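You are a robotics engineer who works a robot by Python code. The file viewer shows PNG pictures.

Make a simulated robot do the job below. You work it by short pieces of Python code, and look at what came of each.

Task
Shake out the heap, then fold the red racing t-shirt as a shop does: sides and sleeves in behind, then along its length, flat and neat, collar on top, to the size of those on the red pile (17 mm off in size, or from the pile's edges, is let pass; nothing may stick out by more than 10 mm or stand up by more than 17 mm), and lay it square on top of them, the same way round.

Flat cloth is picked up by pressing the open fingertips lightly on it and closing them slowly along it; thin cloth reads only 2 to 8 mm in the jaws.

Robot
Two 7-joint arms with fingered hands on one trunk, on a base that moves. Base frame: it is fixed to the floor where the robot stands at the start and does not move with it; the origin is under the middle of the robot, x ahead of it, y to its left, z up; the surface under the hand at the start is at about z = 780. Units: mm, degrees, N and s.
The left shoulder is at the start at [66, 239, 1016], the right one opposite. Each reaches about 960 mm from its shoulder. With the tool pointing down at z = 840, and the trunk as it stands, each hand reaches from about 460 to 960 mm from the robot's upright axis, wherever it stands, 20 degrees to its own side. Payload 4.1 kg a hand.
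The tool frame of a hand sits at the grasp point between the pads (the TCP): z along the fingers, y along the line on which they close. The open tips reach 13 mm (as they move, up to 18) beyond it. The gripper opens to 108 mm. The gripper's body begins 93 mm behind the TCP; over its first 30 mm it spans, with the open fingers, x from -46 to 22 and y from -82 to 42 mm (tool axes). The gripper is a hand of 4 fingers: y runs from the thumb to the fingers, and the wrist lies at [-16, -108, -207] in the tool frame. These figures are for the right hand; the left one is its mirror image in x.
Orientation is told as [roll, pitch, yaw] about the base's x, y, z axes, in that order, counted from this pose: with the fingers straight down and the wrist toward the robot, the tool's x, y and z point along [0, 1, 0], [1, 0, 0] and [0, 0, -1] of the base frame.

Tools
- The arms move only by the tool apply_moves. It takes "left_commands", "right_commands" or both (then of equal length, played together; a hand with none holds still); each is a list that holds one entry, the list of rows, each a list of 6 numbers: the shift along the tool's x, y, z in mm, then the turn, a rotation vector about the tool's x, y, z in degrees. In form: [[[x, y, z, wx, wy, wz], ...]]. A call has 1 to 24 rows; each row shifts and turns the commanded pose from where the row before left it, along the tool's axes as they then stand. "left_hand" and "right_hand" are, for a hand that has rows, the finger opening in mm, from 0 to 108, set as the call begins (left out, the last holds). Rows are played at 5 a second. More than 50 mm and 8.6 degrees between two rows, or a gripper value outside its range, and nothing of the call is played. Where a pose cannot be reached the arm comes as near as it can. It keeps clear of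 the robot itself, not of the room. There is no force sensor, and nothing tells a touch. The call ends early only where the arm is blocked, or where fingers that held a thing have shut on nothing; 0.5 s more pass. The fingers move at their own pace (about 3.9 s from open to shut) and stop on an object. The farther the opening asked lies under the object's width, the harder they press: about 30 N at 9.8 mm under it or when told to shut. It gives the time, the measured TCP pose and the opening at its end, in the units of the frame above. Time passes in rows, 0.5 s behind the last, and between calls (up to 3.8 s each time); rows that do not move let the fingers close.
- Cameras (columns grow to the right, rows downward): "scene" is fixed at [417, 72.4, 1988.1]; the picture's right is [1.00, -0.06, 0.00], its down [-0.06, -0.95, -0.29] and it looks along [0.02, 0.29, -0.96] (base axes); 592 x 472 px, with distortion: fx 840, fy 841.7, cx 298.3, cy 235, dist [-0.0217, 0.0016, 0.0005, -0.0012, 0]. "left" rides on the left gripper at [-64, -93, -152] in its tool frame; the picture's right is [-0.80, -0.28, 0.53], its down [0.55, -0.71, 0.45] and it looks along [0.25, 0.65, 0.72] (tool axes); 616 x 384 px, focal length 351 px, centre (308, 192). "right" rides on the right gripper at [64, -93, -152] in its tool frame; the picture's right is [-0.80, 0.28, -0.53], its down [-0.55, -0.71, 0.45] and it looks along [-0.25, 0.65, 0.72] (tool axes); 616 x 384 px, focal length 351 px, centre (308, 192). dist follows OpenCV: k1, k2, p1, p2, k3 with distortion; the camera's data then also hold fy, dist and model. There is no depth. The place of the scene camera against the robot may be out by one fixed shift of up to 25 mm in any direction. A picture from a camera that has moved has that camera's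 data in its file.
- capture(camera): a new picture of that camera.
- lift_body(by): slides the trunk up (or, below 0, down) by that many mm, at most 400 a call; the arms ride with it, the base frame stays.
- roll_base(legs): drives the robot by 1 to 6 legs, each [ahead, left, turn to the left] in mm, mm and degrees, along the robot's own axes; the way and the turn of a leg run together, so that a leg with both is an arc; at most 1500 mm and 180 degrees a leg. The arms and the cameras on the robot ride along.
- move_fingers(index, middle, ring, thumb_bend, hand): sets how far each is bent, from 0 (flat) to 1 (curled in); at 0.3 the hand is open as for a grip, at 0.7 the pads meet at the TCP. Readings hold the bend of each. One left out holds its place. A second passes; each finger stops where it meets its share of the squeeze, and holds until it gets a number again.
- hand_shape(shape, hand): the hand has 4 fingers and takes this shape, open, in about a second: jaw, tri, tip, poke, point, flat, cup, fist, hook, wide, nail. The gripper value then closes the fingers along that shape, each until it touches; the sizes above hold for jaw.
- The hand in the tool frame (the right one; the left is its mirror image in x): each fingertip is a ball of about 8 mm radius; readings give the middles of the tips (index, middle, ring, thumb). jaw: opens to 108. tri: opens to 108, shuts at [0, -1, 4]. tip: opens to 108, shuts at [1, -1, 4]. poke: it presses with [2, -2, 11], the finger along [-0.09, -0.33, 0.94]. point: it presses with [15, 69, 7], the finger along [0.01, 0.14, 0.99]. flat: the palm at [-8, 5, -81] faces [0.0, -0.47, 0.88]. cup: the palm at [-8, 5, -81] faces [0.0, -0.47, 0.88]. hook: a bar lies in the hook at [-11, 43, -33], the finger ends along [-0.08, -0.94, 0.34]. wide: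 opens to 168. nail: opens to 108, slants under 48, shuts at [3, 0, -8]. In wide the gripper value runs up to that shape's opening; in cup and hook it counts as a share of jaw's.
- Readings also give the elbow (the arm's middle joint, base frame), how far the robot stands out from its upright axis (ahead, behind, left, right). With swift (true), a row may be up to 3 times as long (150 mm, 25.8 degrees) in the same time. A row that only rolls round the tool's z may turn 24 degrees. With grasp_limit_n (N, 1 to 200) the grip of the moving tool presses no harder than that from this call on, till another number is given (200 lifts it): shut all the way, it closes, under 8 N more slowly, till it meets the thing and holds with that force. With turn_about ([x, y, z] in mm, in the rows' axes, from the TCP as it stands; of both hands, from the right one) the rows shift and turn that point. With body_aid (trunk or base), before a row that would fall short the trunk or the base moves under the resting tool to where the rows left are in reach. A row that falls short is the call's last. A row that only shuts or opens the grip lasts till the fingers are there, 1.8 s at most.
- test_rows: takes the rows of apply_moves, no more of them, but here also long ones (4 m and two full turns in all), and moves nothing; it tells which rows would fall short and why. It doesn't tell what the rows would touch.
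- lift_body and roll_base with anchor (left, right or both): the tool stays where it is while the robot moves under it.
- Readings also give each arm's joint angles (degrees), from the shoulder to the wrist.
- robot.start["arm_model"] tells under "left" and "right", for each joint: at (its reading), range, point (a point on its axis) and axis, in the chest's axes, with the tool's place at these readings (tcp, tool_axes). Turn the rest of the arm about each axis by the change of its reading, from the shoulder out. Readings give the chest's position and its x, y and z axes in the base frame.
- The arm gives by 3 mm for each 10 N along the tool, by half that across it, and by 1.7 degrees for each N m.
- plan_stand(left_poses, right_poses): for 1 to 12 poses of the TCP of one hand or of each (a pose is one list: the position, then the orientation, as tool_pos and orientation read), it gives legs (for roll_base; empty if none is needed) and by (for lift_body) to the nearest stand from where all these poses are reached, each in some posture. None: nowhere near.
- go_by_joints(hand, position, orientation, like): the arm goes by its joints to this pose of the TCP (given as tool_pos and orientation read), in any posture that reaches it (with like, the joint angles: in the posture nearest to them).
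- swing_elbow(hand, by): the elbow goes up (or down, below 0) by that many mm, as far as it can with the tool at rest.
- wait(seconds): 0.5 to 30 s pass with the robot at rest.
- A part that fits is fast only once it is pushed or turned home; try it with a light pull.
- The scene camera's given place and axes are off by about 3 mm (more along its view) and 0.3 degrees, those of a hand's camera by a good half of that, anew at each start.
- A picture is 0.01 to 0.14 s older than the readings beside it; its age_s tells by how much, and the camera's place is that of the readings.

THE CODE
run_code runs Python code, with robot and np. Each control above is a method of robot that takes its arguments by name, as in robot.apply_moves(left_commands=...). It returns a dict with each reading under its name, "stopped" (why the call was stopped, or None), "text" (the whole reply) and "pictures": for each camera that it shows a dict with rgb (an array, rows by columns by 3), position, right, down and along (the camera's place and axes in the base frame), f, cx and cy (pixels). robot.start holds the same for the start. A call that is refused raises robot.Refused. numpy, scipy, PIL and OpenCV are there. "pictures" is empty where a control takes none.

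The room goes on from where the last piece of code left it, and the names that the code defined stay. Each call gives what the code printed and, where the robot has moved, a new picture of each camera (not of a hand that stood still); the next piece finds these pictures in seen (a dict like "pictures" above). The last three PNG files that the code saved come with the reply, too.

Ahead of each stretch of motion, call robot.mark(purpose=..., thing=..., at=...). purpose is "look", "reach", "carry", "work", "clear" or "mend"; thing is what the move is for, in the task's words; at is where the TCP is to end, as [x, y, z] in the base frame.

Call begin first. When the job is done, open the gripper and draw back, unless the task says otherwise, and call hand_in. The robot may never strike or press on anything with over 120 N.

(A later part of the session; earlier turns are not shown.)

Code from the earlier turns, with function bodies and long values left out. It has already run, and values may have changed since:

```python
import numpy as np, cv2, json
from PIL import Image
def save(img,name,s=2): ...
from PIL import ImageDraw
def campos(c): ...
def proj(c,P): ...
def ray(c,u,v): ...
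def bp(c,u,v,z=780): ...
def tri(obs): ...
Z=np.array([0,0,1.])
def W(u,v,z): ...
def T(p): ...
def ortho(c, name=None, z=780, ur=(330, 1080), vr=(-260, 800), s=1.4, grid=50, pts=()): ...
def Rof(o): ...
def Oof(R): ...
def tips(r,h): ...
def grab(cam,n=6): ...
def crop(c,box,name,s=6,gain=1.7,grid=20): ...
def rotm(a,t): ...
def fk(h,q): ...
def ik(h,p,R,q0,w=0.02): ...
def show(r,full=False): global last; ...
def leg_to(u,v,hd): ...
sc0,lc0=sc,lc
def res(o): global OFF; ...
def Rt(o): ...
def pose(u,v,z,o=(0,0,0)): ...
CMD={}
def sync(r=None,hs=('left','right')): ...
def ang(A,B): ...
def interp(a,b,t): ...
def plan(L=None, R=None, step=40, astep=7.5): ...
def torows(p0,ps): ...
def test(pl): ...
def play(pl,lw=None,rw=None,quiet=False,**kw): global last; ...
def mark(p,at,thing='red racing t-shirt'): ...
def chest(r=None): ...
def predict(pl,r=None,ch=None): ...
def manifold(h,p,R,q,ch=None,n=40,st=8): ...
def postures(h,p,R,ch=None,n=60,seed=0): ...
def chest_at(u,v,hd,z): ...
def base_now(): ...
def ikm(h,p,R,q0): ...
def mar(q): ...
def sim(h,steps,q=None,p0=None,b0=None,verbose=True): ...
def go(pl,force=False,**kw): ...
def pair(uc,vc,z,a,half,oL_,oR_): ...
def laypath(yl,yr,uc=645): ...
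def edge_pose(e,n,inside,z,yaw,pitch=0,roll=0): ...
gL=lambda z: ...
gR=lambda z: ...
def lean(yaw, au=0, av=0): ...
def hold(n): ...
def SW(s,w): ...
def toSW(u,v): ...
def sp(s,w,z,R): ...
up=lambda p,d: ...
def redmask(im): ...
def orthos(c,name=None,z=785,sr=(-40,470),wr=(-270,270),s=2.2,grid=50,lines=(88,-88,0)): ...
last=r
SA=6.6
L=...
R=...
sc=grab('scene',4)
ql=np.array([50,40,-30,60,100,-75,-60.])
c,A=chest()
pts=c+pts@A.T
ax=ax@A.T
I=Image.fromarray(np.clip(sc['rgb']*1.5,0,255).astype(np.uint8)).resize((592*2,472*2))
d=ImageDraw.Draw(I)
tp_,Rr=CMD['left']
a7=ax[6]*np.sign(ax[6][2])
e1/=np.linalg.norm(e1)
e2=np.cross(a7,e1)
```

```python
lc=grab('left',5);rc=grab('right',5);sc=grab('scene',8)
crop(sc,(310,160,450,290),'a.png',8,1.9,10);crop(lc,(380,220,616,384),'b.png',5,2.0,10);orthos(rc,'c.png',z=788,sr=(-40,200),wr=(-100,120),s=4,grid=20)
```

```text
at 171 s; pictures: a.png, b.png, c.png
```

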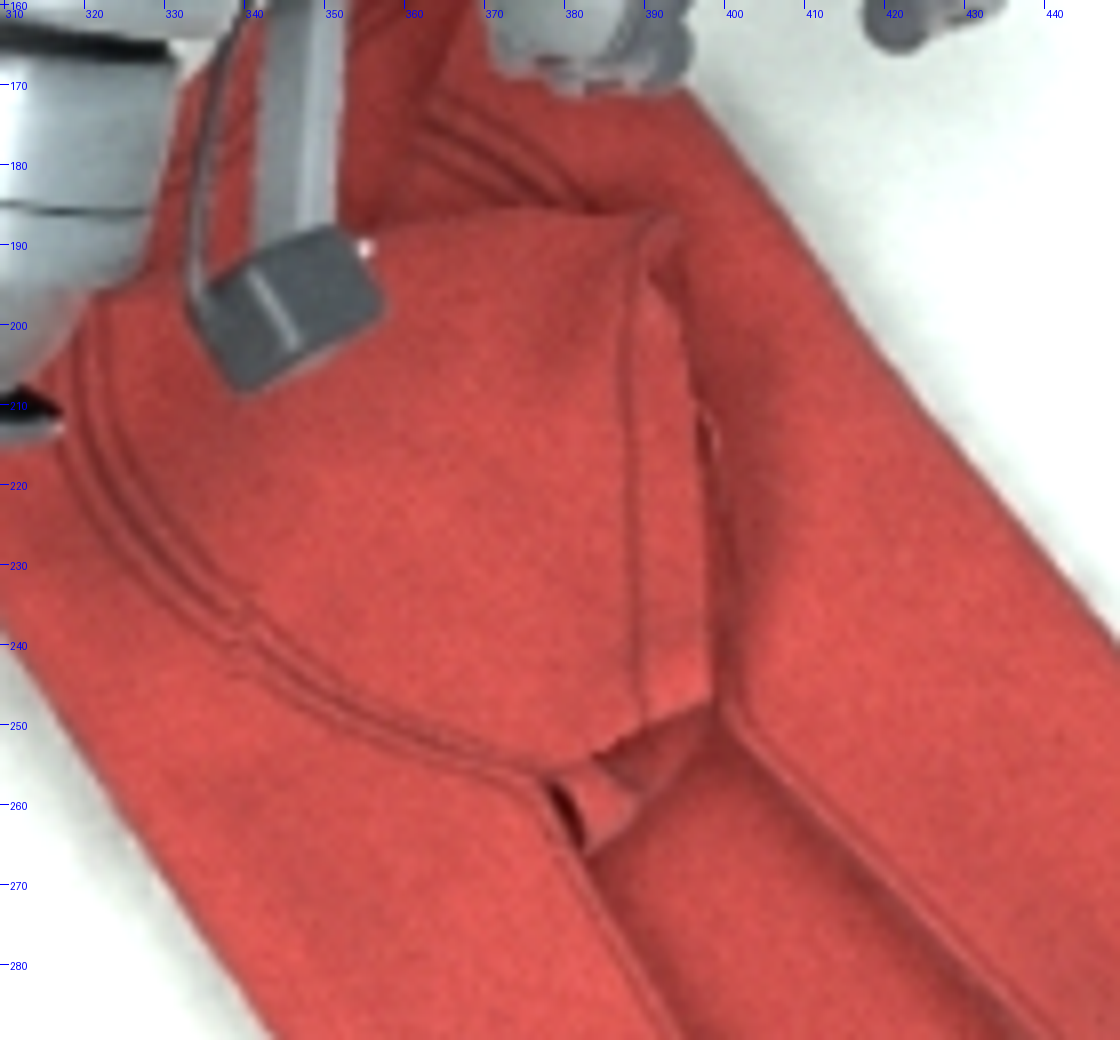

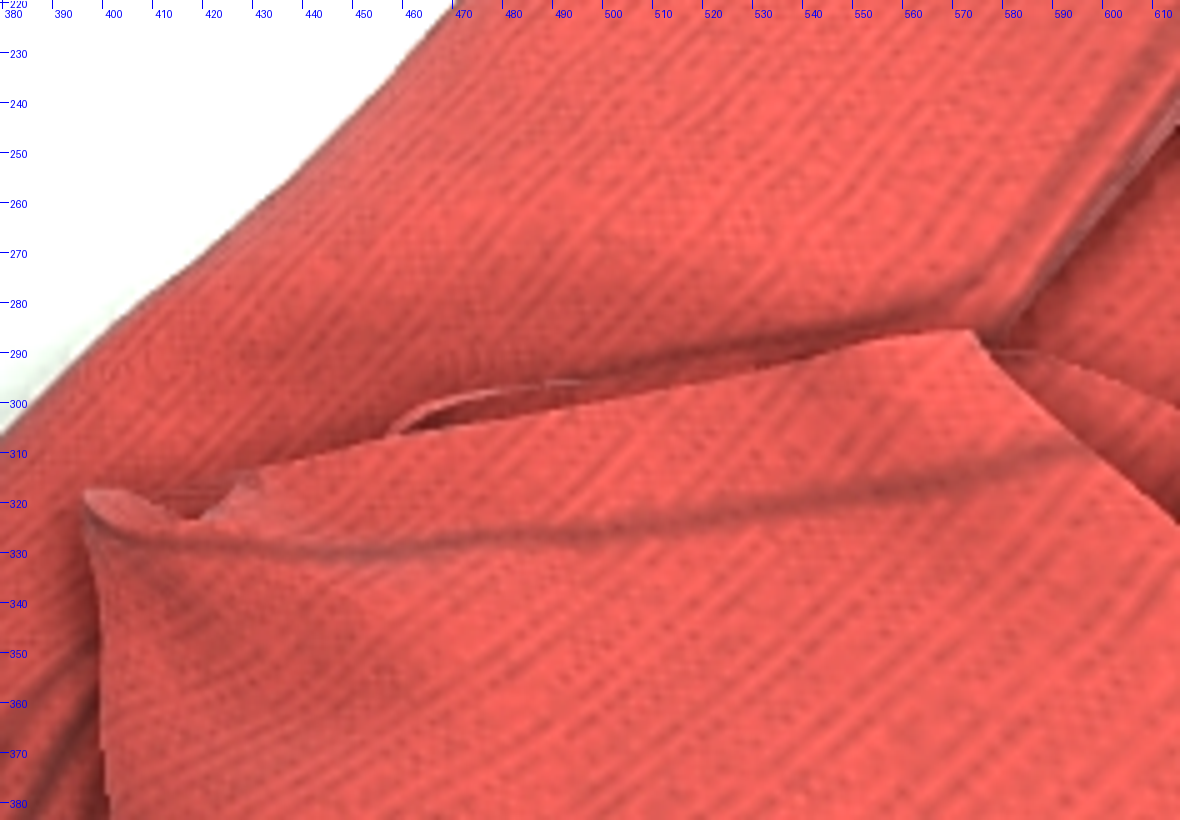

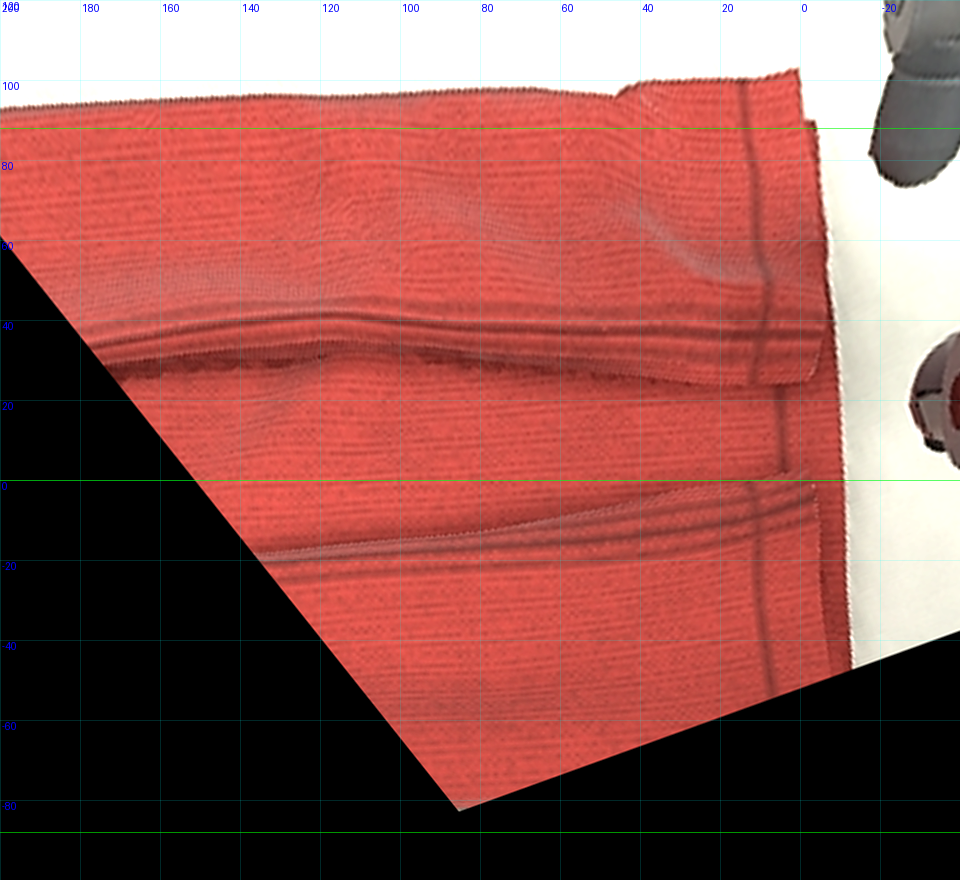

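```python
def PS(ob,name=''):
    X,e=tri(ob);t=T(X);print(name,toSW(t[0],t[1]).round(1),t.round(1),np.round(e,1).tolist());return X
PS([(sc,398.3,246.5),(lc,574,285.5)],'nearsleeve low')
PS([(sc,391,186),(lc,397,318)],'nearsleeve top')
PS([(sc,399,248),(lc,578,289)],'far armpit')
PS([(sc,390,250),(lc,597,309)],'stitch')
PS([(sc,363,174),(lc,372,398)],'farseam?')
PS([(sc,540,360),(rc,273.5,196)],'farhem corner');
```

```text
nearsleeve low [250.4  13.2] [681.4 151.2 801.8] [[0.3, -0.3], [1.2, 0.8]]
nearsleeve top [328.8  49.3] [708.2 233.3 825.4] [[0.0, 0.0], [-0.1, -0.0]]
far armpit [249.   13.8] [682.1 150.  794.9] [[-0.1, 0.1], [-0.4, -0.3]]
stitch [252.6   0.3] [668.2 152.  800.1] [[0.4, -0.2], [1.3, 1.1]]
farseam? [364.5  24.4] [679.3 265.9 828. ] [[0.8, 0.5], [-1.5, 2.6]]
farhem corner [ 4.8 89.9] [785.7 -83.9 802.7] [[-0.0, -0.3], [0.3, 0.4]]
at 171 s; pictures: none, as the robot has not moved
```

```python
for B in [(20,60,0,1163),(20,20,15,1163)]:
    print(B);seen_=[]
    for q,e,m in postures('right',*sp(15,8,800,lean(96.6)),ch=chest_at(*B),n=70):
        if mar(q)>6 and not any(np.abs(q-s).max()<18 for s in seen_): seen_.append(q);print(q.round(0),e.round(0),mar(q).round(0))
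```

```text
(20, 60, 0, 1163)
[  46.   17.  -11.   74.   64. -101.  -65.] [ 401. -242.  933.] 14.0
[ 49.  30. -31.  75.  82. -87. -60.] [ 410. -306.  975.] 28.0
[  80.  -14.   92.   55.  -40. -106. -119.] [ 448.  -25. 1072.] 9.0
[ 72.  44. -78.  74. 120. -57. -66.] [ 449. -346. 1121.] 44.0
[  92.   -8.  126.   51.  -68.  -93. -126.] [ 468.  -37. 1139.] 15.0
[  49.   25.  -18.   50. -108.   91.   96.] [ 415. -281.  968.] 24.0
[ 53.  31. -37.  50. -90.  82.  97.] [ 423. -309.  998.] 33.0
[ 59.  38. -59.  51. -70.  72.  95.] [ 433. -330. 1039.] 43.0
[ 81. -16. 110.  74. 126. 106.  38.] [ 442.  -16. 1067.] 7.0
[ 66.  41. -78.  53. -53.  64.  92.] [ 443. -338. 1078.] 51.0
[ 74.  43. -99.  56. -33.  57.  85.] [ 454. -335. 1122.] 48.0
[  88.   40. -131.   63.    2.   48.   67.] [ 472. -303. 1190.] 16.0
(20, 20, 15, 1163)
[ 32.  30.  -5.  91.  69. -99. -54.] [ 421. -292.  904.] 16.0
[ 36.  46. -25.  92.  85. -81. -50.] [ 438. -364.  968.] 34.0
[ 52.  61. -58.  92. 106. -58. -52.] [ 471. -399. 1084.] 52.0
[  86.   -6.  115.   70.  -57. -102. -132.] [ 491.   15. 1113.] 13.0
[ 74.  64. -92.  90. 129. -42. -64.] [ 500. -374. 1179.] 35.0
[  34.   31.    1.   68. -115.   98.  103.] [ 430. -294.  915.] 17.0
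[ 36.  43. -20.  67. -96.  84. 107.] [ 443. -346.  960.] 31.0
[ 42.  52. -40.  68. -80.  72. 106.] [ 457. -375. 1010.] 43.0
[ 53.  60. -66.  70. -59.  59. 101.] [ 476. -390. 1075.] 56.0
[ 84.  -9. 121.  91. 120. 106.  27.] [ 478.   26. 1092.] 9.0
[ 64.  63. -89.  72. -42.  50.  94.] [ 490. -385. 1127.] 58.0
[  74.   63. -108.   75.  -25.   43.   84.] [ 502. -371. 1169.] 39.0
[  86.   60. -131.   80.   -0.   37.   67.] [ 515. -341. 1217.] 16.0
at 171 s; pictures: none, as the robot has not moved
```

```python
B3=(20,60,0,1163);yf=96.6
pr0=sp(10,4,880,lean(yf))
c,A=chest_at(*B3)
qr,e=ik('right',A.T@(pr0[0]-c),A.T@pr0[1],np.array([66,41,-70,58,-60,68,94]));print(qr.round(0),e)
sim('right',[(sp(15,4,794,lean(yf,0,-5)),None),(sp(90,2,900,lean(yf,0,0)),None),(sp(215,0,950,lean(yf,0,8)),None),(sp(320,-2,900,lean(yf,0,15)),None),(sp(375,-3,825,lean(yf,0,20)),None),(sp(430,-3,822,lean(yf,0,-10)),None)],q=qr,p0=pr0,b0=B3)
qa,_=sim('right',[(None,B3)])
tr=[fk('right',qa+(qr-qa)*t) for t in np.linspace(0,1,9)]
print('  tcp',[T(c+A@x[0]).round(0).tolist() for x in tr]);print('  cam',[T(c+A@(x[0]+x[1]@[64,-93,-152])).round(0).tolist() for x in tr]);print('  toolz',[round((A@x[1])[2,2],2) for x in tr])
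sim('left',[(None,B3),(sp(338,28,799,lean(-5)),None),(sp(340,-35,799,lean(-5)),None),(sp(290,0,799,lean(-5)),None),(pose(640,430,900,lean(-50)),None)]);
```

```text
[ 68.  45. -70.  59. -59.  71. 100.] 0.0008078911405586395
  r [699. -84. 794.] q [ 60.  40. -68.  52. -56.  67.  89.] el [ 430. -343. 1048.] vmax -343 marg 47 err 0.0
  r [689.  -9. 900.] q [ 72.  41. -71.  62. -61.  67. 109.] el [ 458. -323. 1117.] vmax -323 marg 48 err 0.0
  r [672. 115. 950.] q [ 85.  28. -76.  58. -65.  69. 124.] el [ 492. -219. 1168.] vmax -219 marg 46 err 0.0
  r [658. 219. 900.] q [ 88.   9. -82.  40. -67.  69. 126.] el [ 485.  -93. 1152.] vmax -93 marg 32 err 0.0
  r [651. 273. 825.] q [ 87. -15. -92.   2. -58.  73. 112.] el [ 418.   42. 1098.] vmax 42 marg 0 err 0.8
  r [645. 328. 822.] q [ 75.  -0. -78.  32. -53.  50. 106.] el [ 456.  -60. 1057.] vmax -5 marg 16 err 0.0
  r [ 698. -104.  868.] q [  85.   56.  -93.   98. -129.   51. -105.] el [ 427. -387. 1217.] vmax -332 marg 35 err 0.0
  tcp [[698.0, -104.0, 868.0], [706.0, -86.0, 869.0], [721.0, -75.0, 874.0], [738.0, -75.0, 878.0], [749.0, -84.0, 878.0], [750.0, -96.0, 873.0], [738.0, -102.0, 867.0], [719.0, -100.0, 868.0], [700.0, -89.0, 880.0]]
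  cam [[586.0, -48.0, 1011.0], [641.0, -44.0, 1042.0], [693.0, -70.0, 1061.0], [728.0, -115.0, 1063.0], [737.0, -164.0, 1049.0], [721.0, -200.0, 1028.0], [691.0, -214.0, 1013.0], [661.0, -206.0, 1013.0], [647.0, -188.0, 1032.0]]
  toolz [np.float64(-1.0), np.float64(-0.94), np.float64(-0.8), np.float64(-0.66), np.float64(-0.6), np.float64(-0.64), np.float64(-0.78), np.float64(-0.93), np.float64(-1.0)]
  l [732. 247. 875.] q [ 42.  41. -44. 106.  25. -75.  53.] el [363. 501. 971.] vmax 501 marg 38 err 0.0
  l [686. 240. 799.] q [ 37.  39. -47. 107.  25. -77.  55.] el [339. 498. 942.] vmax 500 marg 37 err 0.0
  l [623. 235. 799.] q [ 32.  41. -48. 118.  21. -82.  59.] el [307. 516. 927.] vmax 516 marg 26 err 0.0
  l [664. 189. 799.] q [ 38.  35. -50. 109.  21. -82.  59.] el [347. 470. 927.] vmax 470 marg 33 err 0.0
  l [640. 430. 900.] q [ 34.  71. -30. 107.  88. -62. -16.] el [ 260.  638. 1081.] vmax 638 marg 28 err 0.0
at 171 s; pictures: none, as the robot has not moved
```

```python
B3=(45,85,3,1163)
mark('work',sp(338,28,799,lean(-5)))
r=robot.roll_base(legs=[leg_to(*B3[:3])],anchor='both');show(r);sync()
o5=lean(0)
pl=plan([sp(334,30,835,o5),sp(334,30,799,o5),sp(334,30,799,o5),sp(338,20,835,o5),sp(344,-38,835,o5),sp(344,-38,799,o5),sp(344,-38,799,o5),sp(338,-32,835,o5),sp(290,0,832,o5)],step=[30,13,10,20,30,13,10,20,30])
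r=go(pl,lw=34)
lc=grab('left',4);sc=grab('scene',4);crop(lc,(256,60,616,384),'a.png',3,2.0)
```

```text
t=175.5 stopped=None
 left: uvz=[733.9 245.9 876.3] rpy_t=[ 1.  -7.9 -6.3] w=28.1 q=[44.3, 37.7, -48.0, 110.3, 22.4, -79.0, 55.5] el=[384. 518. 965.]
 right: uvz=[ 698.9 -105.2  869. ] rpy_t=[-0.4 -4.8  5.2] w=25.2 q=[83.6, 65.5, -93.1, 108.0, -132.3, 52.2, -101.2] el=[ 442. -394. 1229.]
 base uv=[48. 79.] hd=2.8 chest z=1162.6
t=180.3 stopped=None
 left: uvz=[664.9 189.4 831.4] rpy_t=[ 0.2  0.1 -0. ] w=33.1 q=[41.9, 30.2, -52.8, 114.3, 19.3, -92.9, 65.7] el=[381. 476. 929.]
 right: uvz=[ 698.7 -105.4  869.2] rpy_t=[-0.3 -4.8  5.2] w=25.2 q=[83.7, 65.5, -93.1, 108.0, -132.1, 52.2, -101.4] el=[ 442. -394. 1228.]
 base uv=[48. 79.] hd=2.8 chest z=1161.7
 err {'left': [1.2, 0.3, -0.6]}
at 180 s; pictures: scene, left, a.png
```

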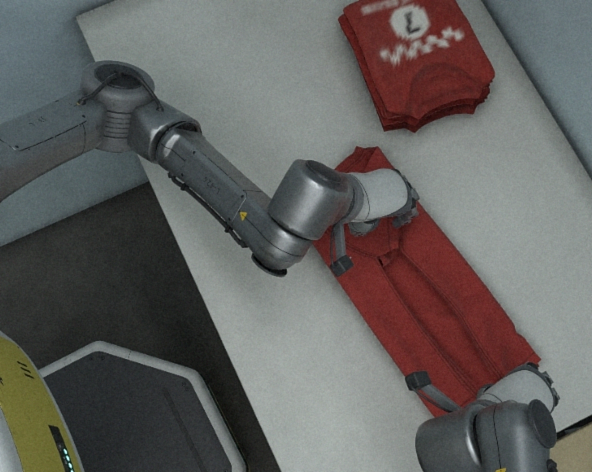

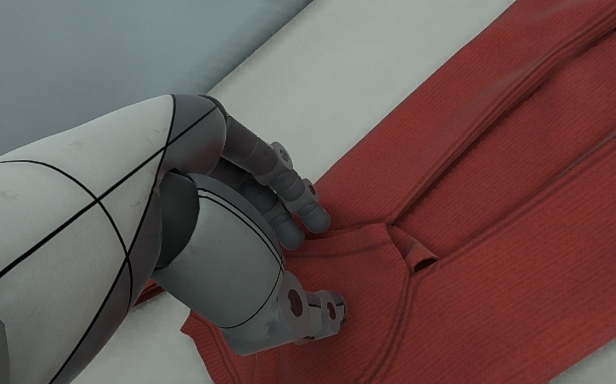

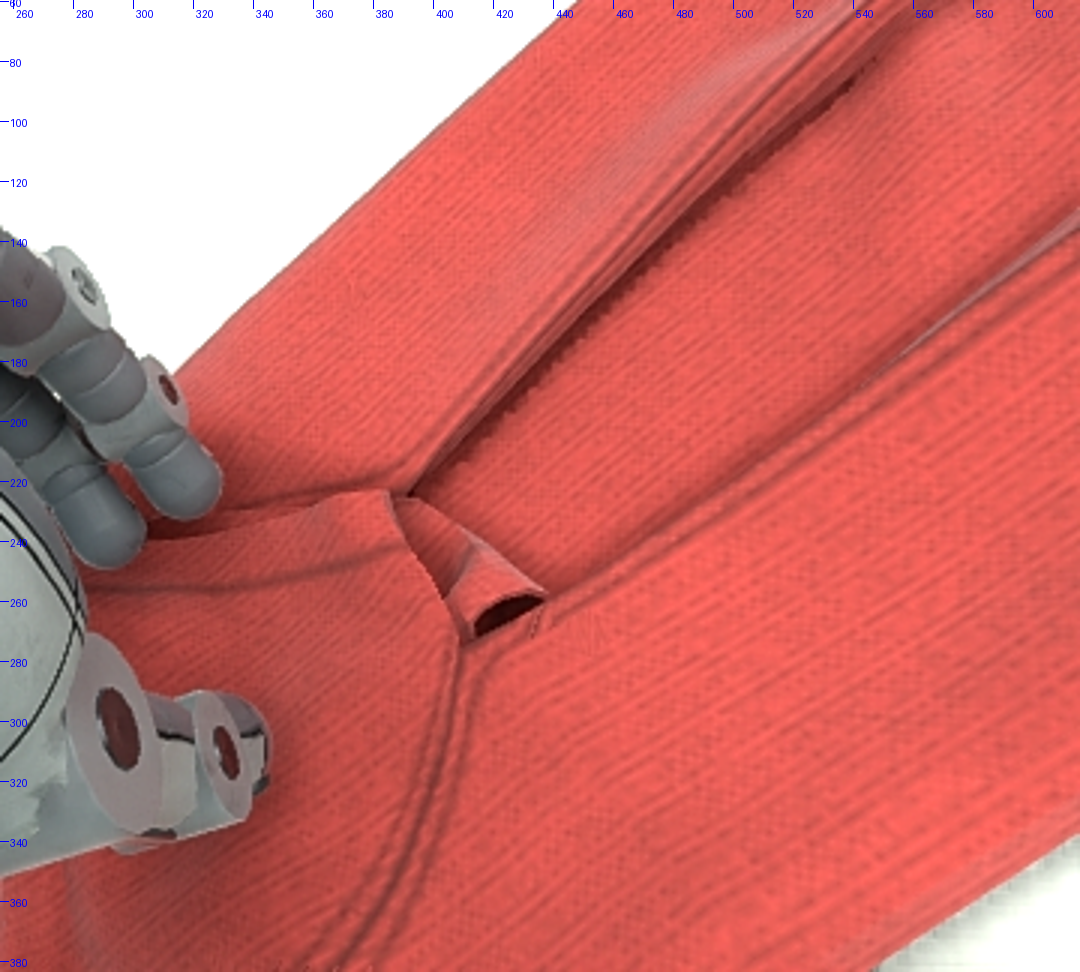

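```python
mark('work',sp(268,0,797,o5))
r=go(plan([sp(268,0,826,o5),sp(268,0,797,o5)],step=[25,12]))
c,A=chest();pr0=sp(5,5,868,lean(yf))
qr,e=ik('right',A.T@(pr0[0]-c),A.T@pr0[1],np.array([66,52,-70,68,-60,66,100]));print(qr.round(0),e)
mark('reach',pr0)
r=robot.go_by_joints(hand='right',position=[float(x) for x in pr0[0]],orientation=[float(x) for x in Oof(pr0[1])],like=[float(x) for x in qr]);show(r);sync(r,['right'])
sc=grab('scene',4);rc=grab('right',4);print(orthos(sc,'a.png',z=788));orthos(rc,'c.png',z=788,sr=(-40,200),wr=(-100,120),s=4,grid=20)
```

```text
t=181.5 stopped=None
 left: uvz=[666.9 166.9 797.2] rpy_t=[0.3 0.1 0. ] w=33.1 q=[40.8, 26.9, -55.6, 109.6, 15.4, -89.7, 66.5] el=[377. 457. 913.]
 right: uvz=[ 698.7 -105.5  869.2] rpy_t=[-0.3 -4.8  5.2] w=25.2 q=[83.7, 65.5, -93.1, 108.0, -132.1, 52.2, -101.4] el=[ 442. -394. 1228.]
 base uv=[48. 79.] hd=2.8 chest z=1161.7
 err {'left': [0.7, -0.3, 0.2]}
[ 63.  56. -70.  70. -58.  67. 101.] 0.0006677106645257417
t=185.5 stopped=None
 left: uvz=[666.7 167.  796.9] rpy_t=[0.3 0.  0. ] w=33.8 q=[40.7, 26.9, -55.7, 109.5, 15.3, -89.6, 66.6] el=[376. 456. 914.]
 right: uvz=[700.3 -94.4 868.7] rpy_t=[ 0.4 -0.1 96.5] w=25.2 q=[63.2, 56.4, -69.7, 71.2, -57.7, 66.5, 101.5] el=[ 449. -382. 1112.]
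 base uv=[48. 79.] hd=2.8 chest z=1162.3
{10: (-78, 25), 40: (-81, 6), 70: (-82, 93), 100: (-83, 92), 130: (-84, 91), 160: (-85, 89), 190: (-85, 87), 220: (-85, 84), 250: (-84, 81), 280: (-86, 78), 310: (73, 80), 340: (37, 80), 370: (-10, 79), 400: (-81, 270)}
at 186 s; pictures: scene, right, left, a.png, c.png
```

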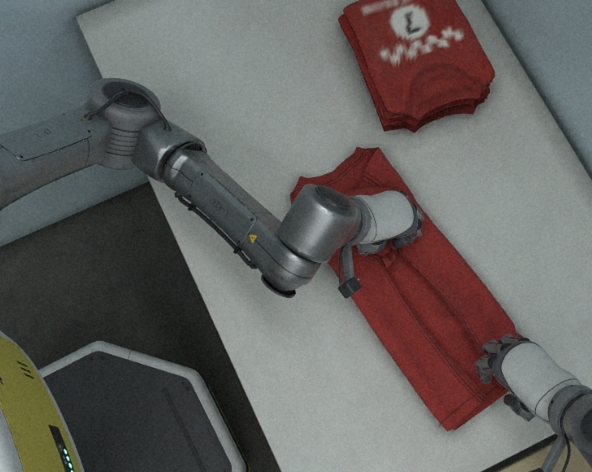

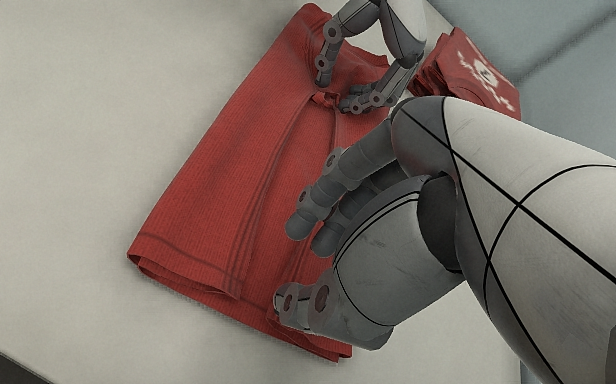

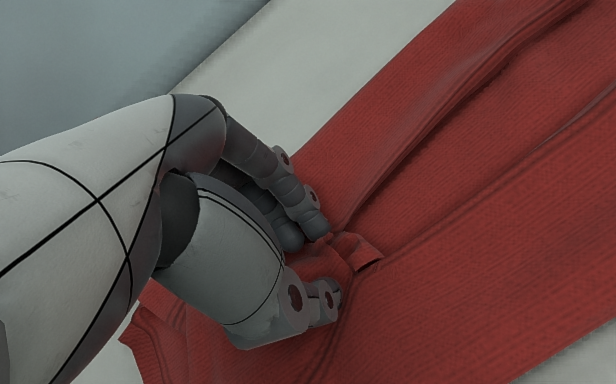

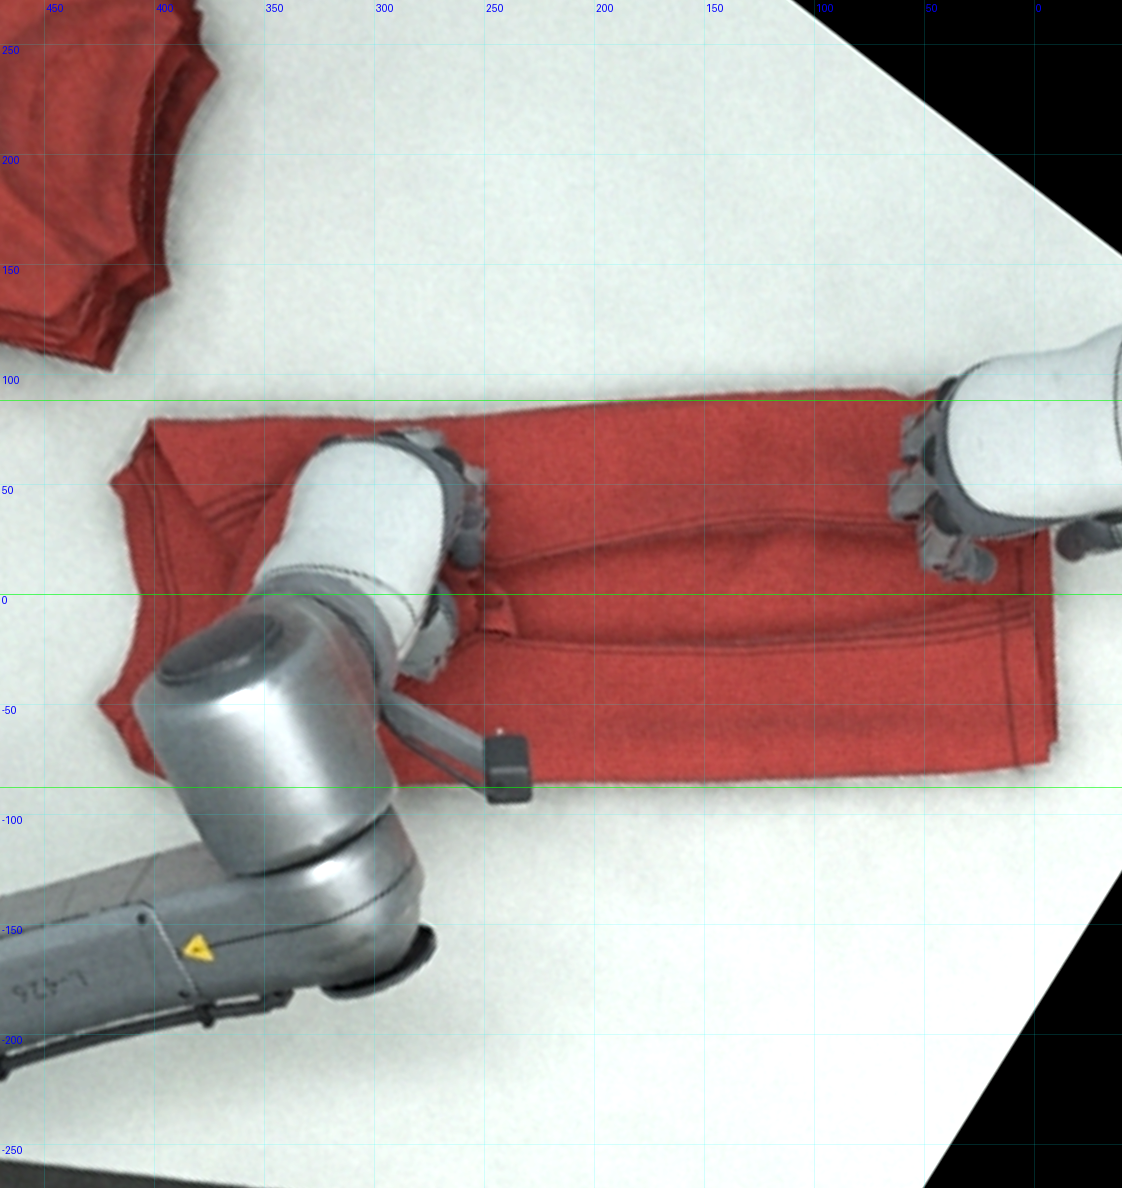

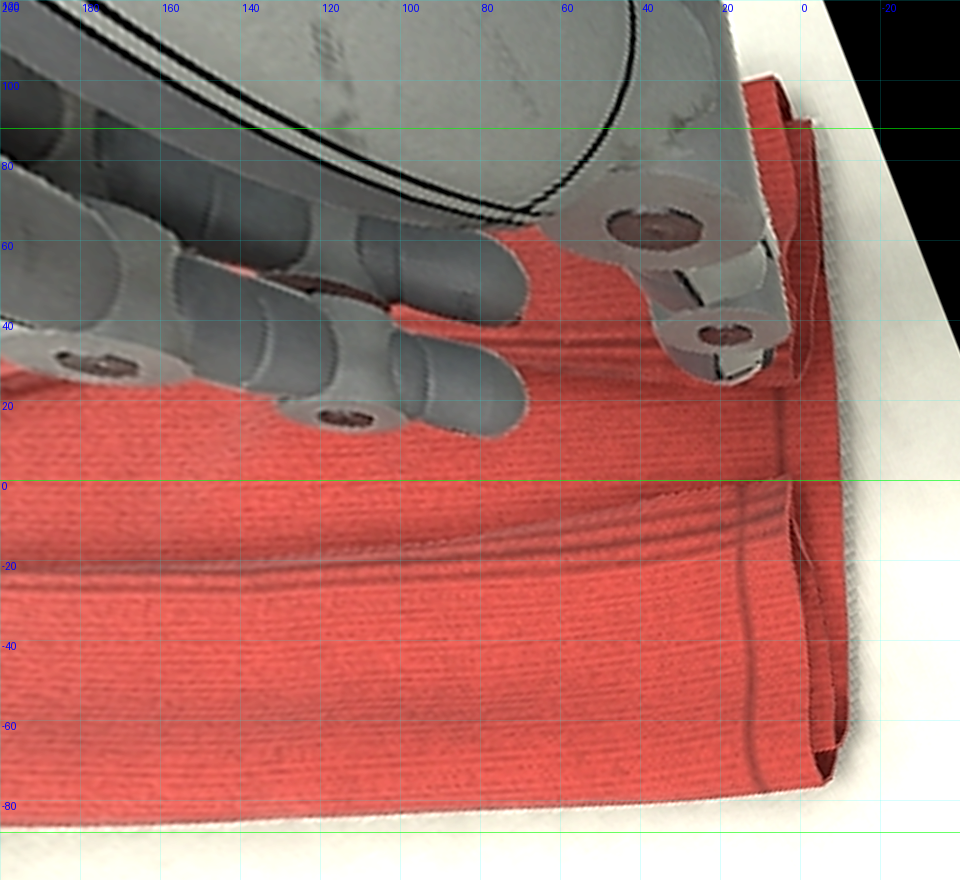

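```python
def leans(yaw,a):  # lean along the shirt's axis (positive: toward the collar)
    t=np.radians(SA);return lean(yaw,-a*np.sin(t),a*np.cos(t))
oh=leans(yf,-5.5)
mark('reach',sp(12,6,792.5,oh))
r=go(plan(None,[sp(12,6,808,oh),sp(12,6,792.5,oh)],step=[16,7]),rw=44,quiet=True)
print([np.r_[toSW(*T(p)[:2]),p[2]].round(1).tolist() for p in tips(r,'right')])
pl={'right':[sp(12+x,6,792.5,oh) for x in (2.7,5.4,8.1,10.8,13.5,16,18,19,19)]}
r=go(pl,rw=0)
mark('work',sp(55,5,850,leans(yf,-2)))
r=go(plan(None,[sp(38,6,815,leans(yf,-4)),sp(55,5,852,leans(yf,-2))],step=18))
rc=grab('right',3);lc=grab('left',3);crop(rc,(0,100,420,384),'a.png',3,1.8)
```

```text
[[42.2, -2.2, 792.9], [42.7, 17.2, 795.2], [41.7, 34.4, 798.6], [-17.1, 9.0, 790.3]]
t=189.9 stopped=None
 left: uvz=[666.4 167.6 797.1] rpy_t=[0.3 0.1 0. ] w=25.6 q=[40.7, 26.9, -55.7, 109.5, 15.4, -89.5, 66.5] el=[377. 457. 914.]
 right: uvz=[701.  -68.3 796.2] rpy_t=[-0.4 -5.1 96.6] w=0.0 q=[56.6, 50.2, -68.8, 65.6, -55.7, 61.7, 93.7] el=[ 448. -361. 1058.]
 base uv=[48. 79.] hd=2.8 chest z=1162.4
 err {'right': [1.6, -0.7, 3.7]}
t=192.2 stopped=None
 left: uvz=[666.8 167.6 796.9] rpy_t=[0.3 0.1 0. ] w=25.6 q=[40.7, 26.9, -55.7, 109.6, 15.4, -89.6, 66.5] el=[377. 457. 914.]
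 right: uvz=[696.1 -43.3 851.5] rpy_t=[-0.4 -1.9 96.6] w=0.0 q=[63.0, 52.2, -70.4, 72.3, -58.8, 61.7, 104.0] el=[ 460. -361. 1097.]
 base uv=[48. 79.] hd=2.8 chest z=1162.4
 err {'right': [0.4, 0.5, -0.5]}
at 192 s; pictures: scene, right, left, a.png
```

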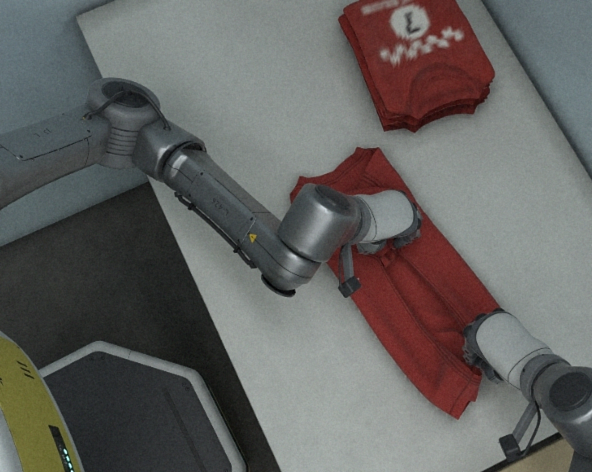

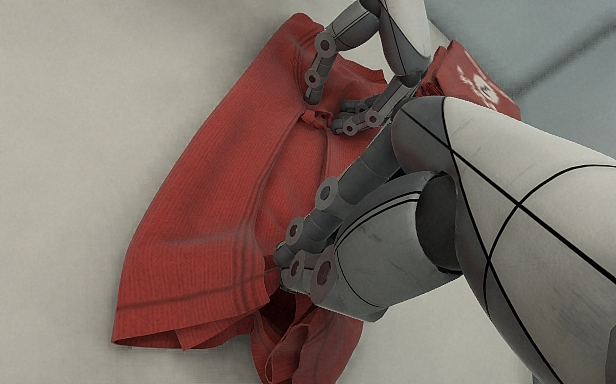

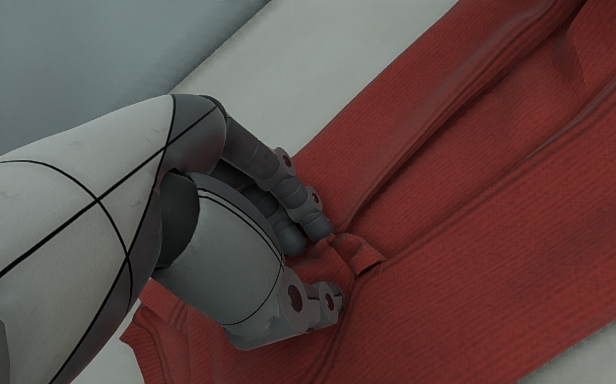

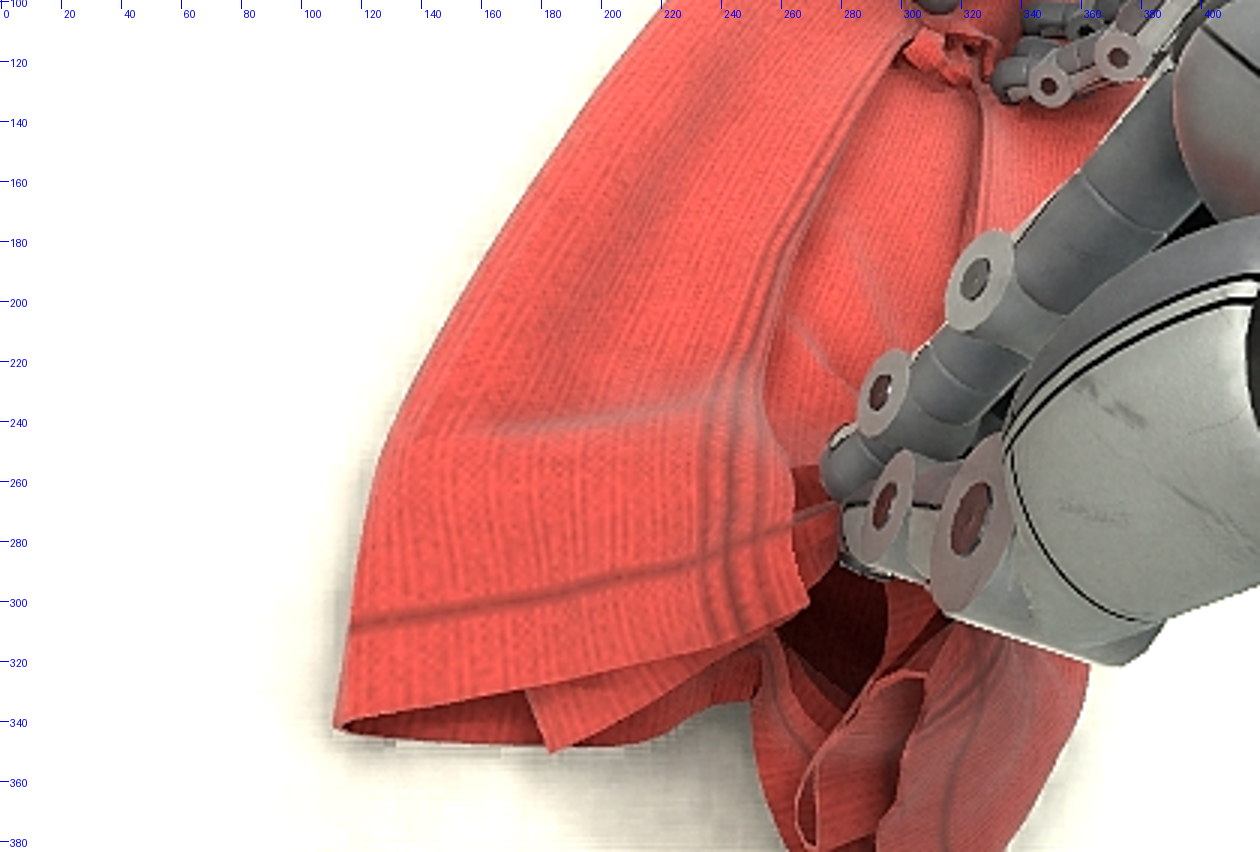

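```python
sc=grab('scene',6);print(orthos(sc,'a.png',z=790,sr=(-60,300),wr=(-130,140),s=3.5,grid=20));crop(rc,(200,220,440,384),'b.png',5,2.0,10);crop(lc,(400,0,616,200),'c.png',5,2.0,20)
```

```text
{10: (-59, -15), 40: (-73, 12), 70: (-79, 5), 100: (-83, 89), 130: (-85, 89), 160: (-86, 87), 190: (-86, 85), 220: (-86, 83), 250: (-85, 80), 280: (-88, 77)}
at 192 s; pictures: a.png, b.png, c.png
```

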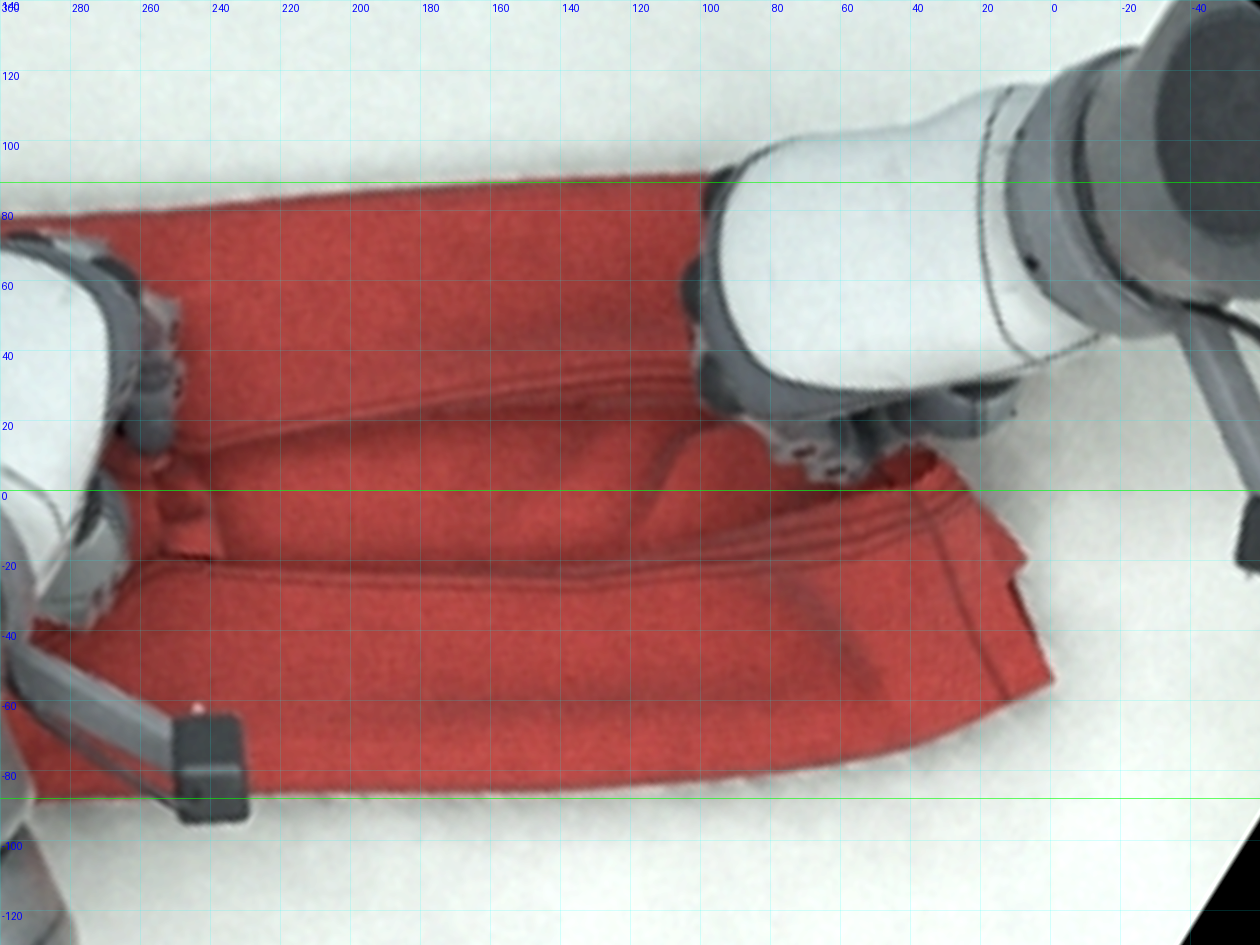

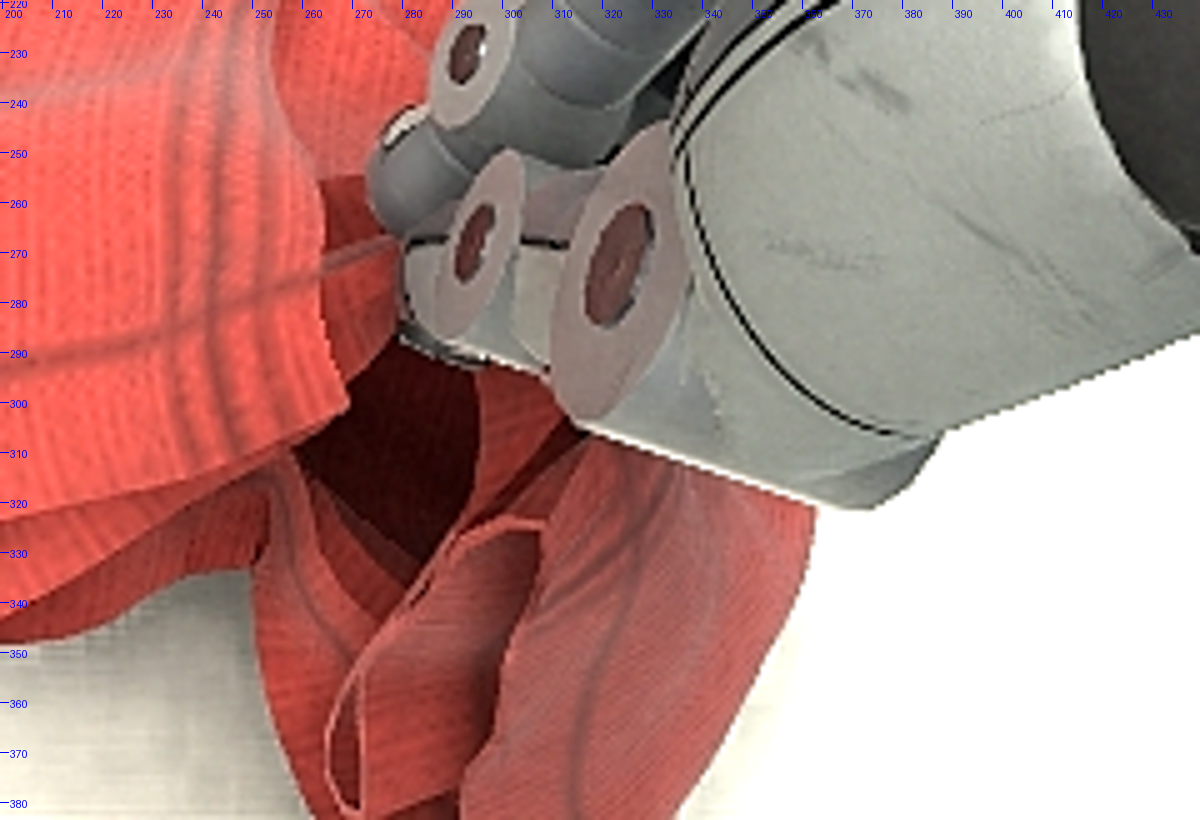

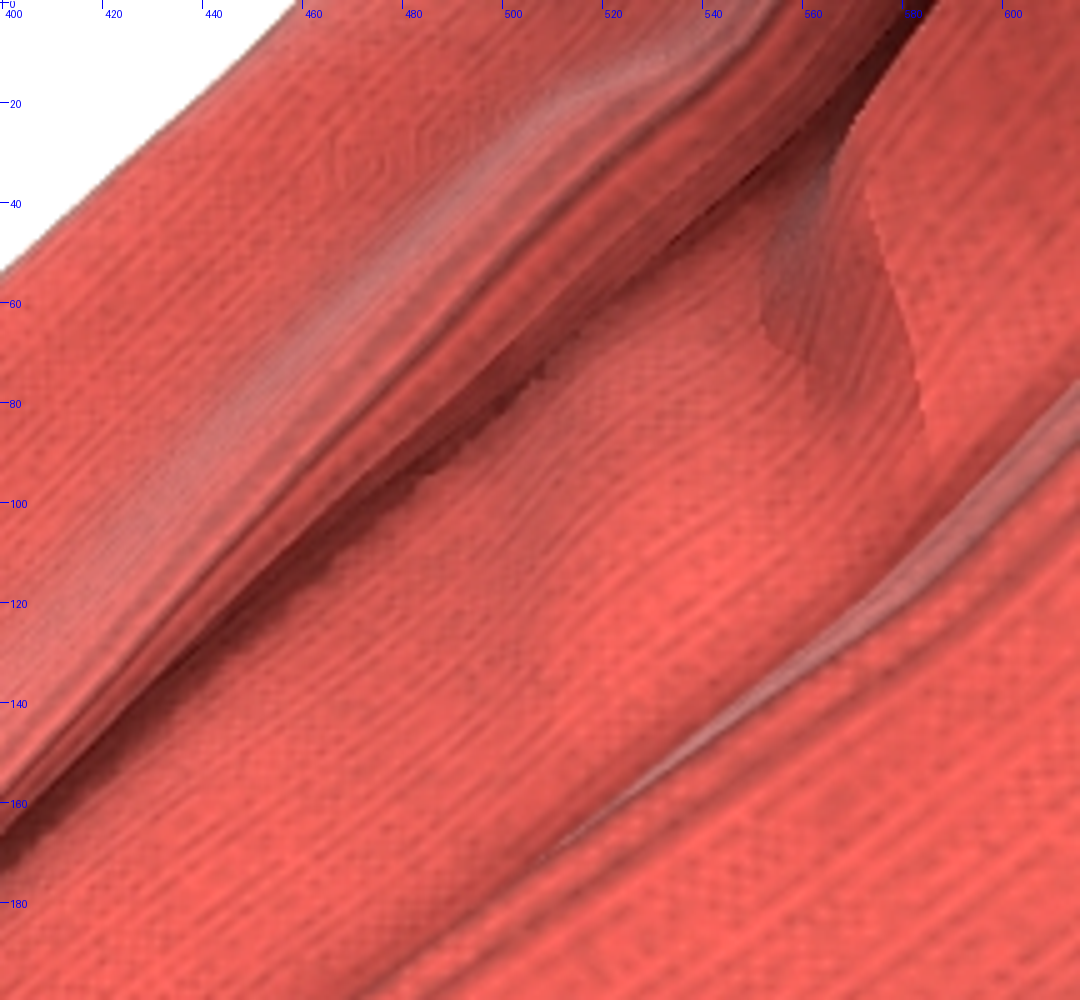

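```python
sc=grab('scene',6);lc=grab('left',3);rc=grab('right',3)
Image.fromarray(sc['rgb']).resize((1184,944),Image.LANCZOS).save('a.png')
Image.fromarray(lc['rgb']).resize((1232,768),Image.LANCZOS).save('b.png')
Image.fromarray(rc['rgb']).resize((1232,768),Image.LANCZOS).save('c.png')
show(last)
```

```text
t=192.2 stopped=None
 left: uvz=[666.8 167.6 796.9] rpy_t=[0.3 0.1 0. ] w=25.6 q=[40.7, 26.9, -55.7, 109.6, 15.4, -89.6, 66.5] el=[377. 457. 914.]
 right: uvz=[696.1 -43.3 851.5] rpy_t=[-0.4 -1.9 96.6] w=0.0 q=[63.0, 52.2, -70.4, 72.3, -58.8, 61.7, 104.0] el=[ 460. -361. 1097.]
 base uv=[48. 79.] hd=2.8 chest z=1162.4
at 192 s; pictures: a.png, b.png, c.png
```

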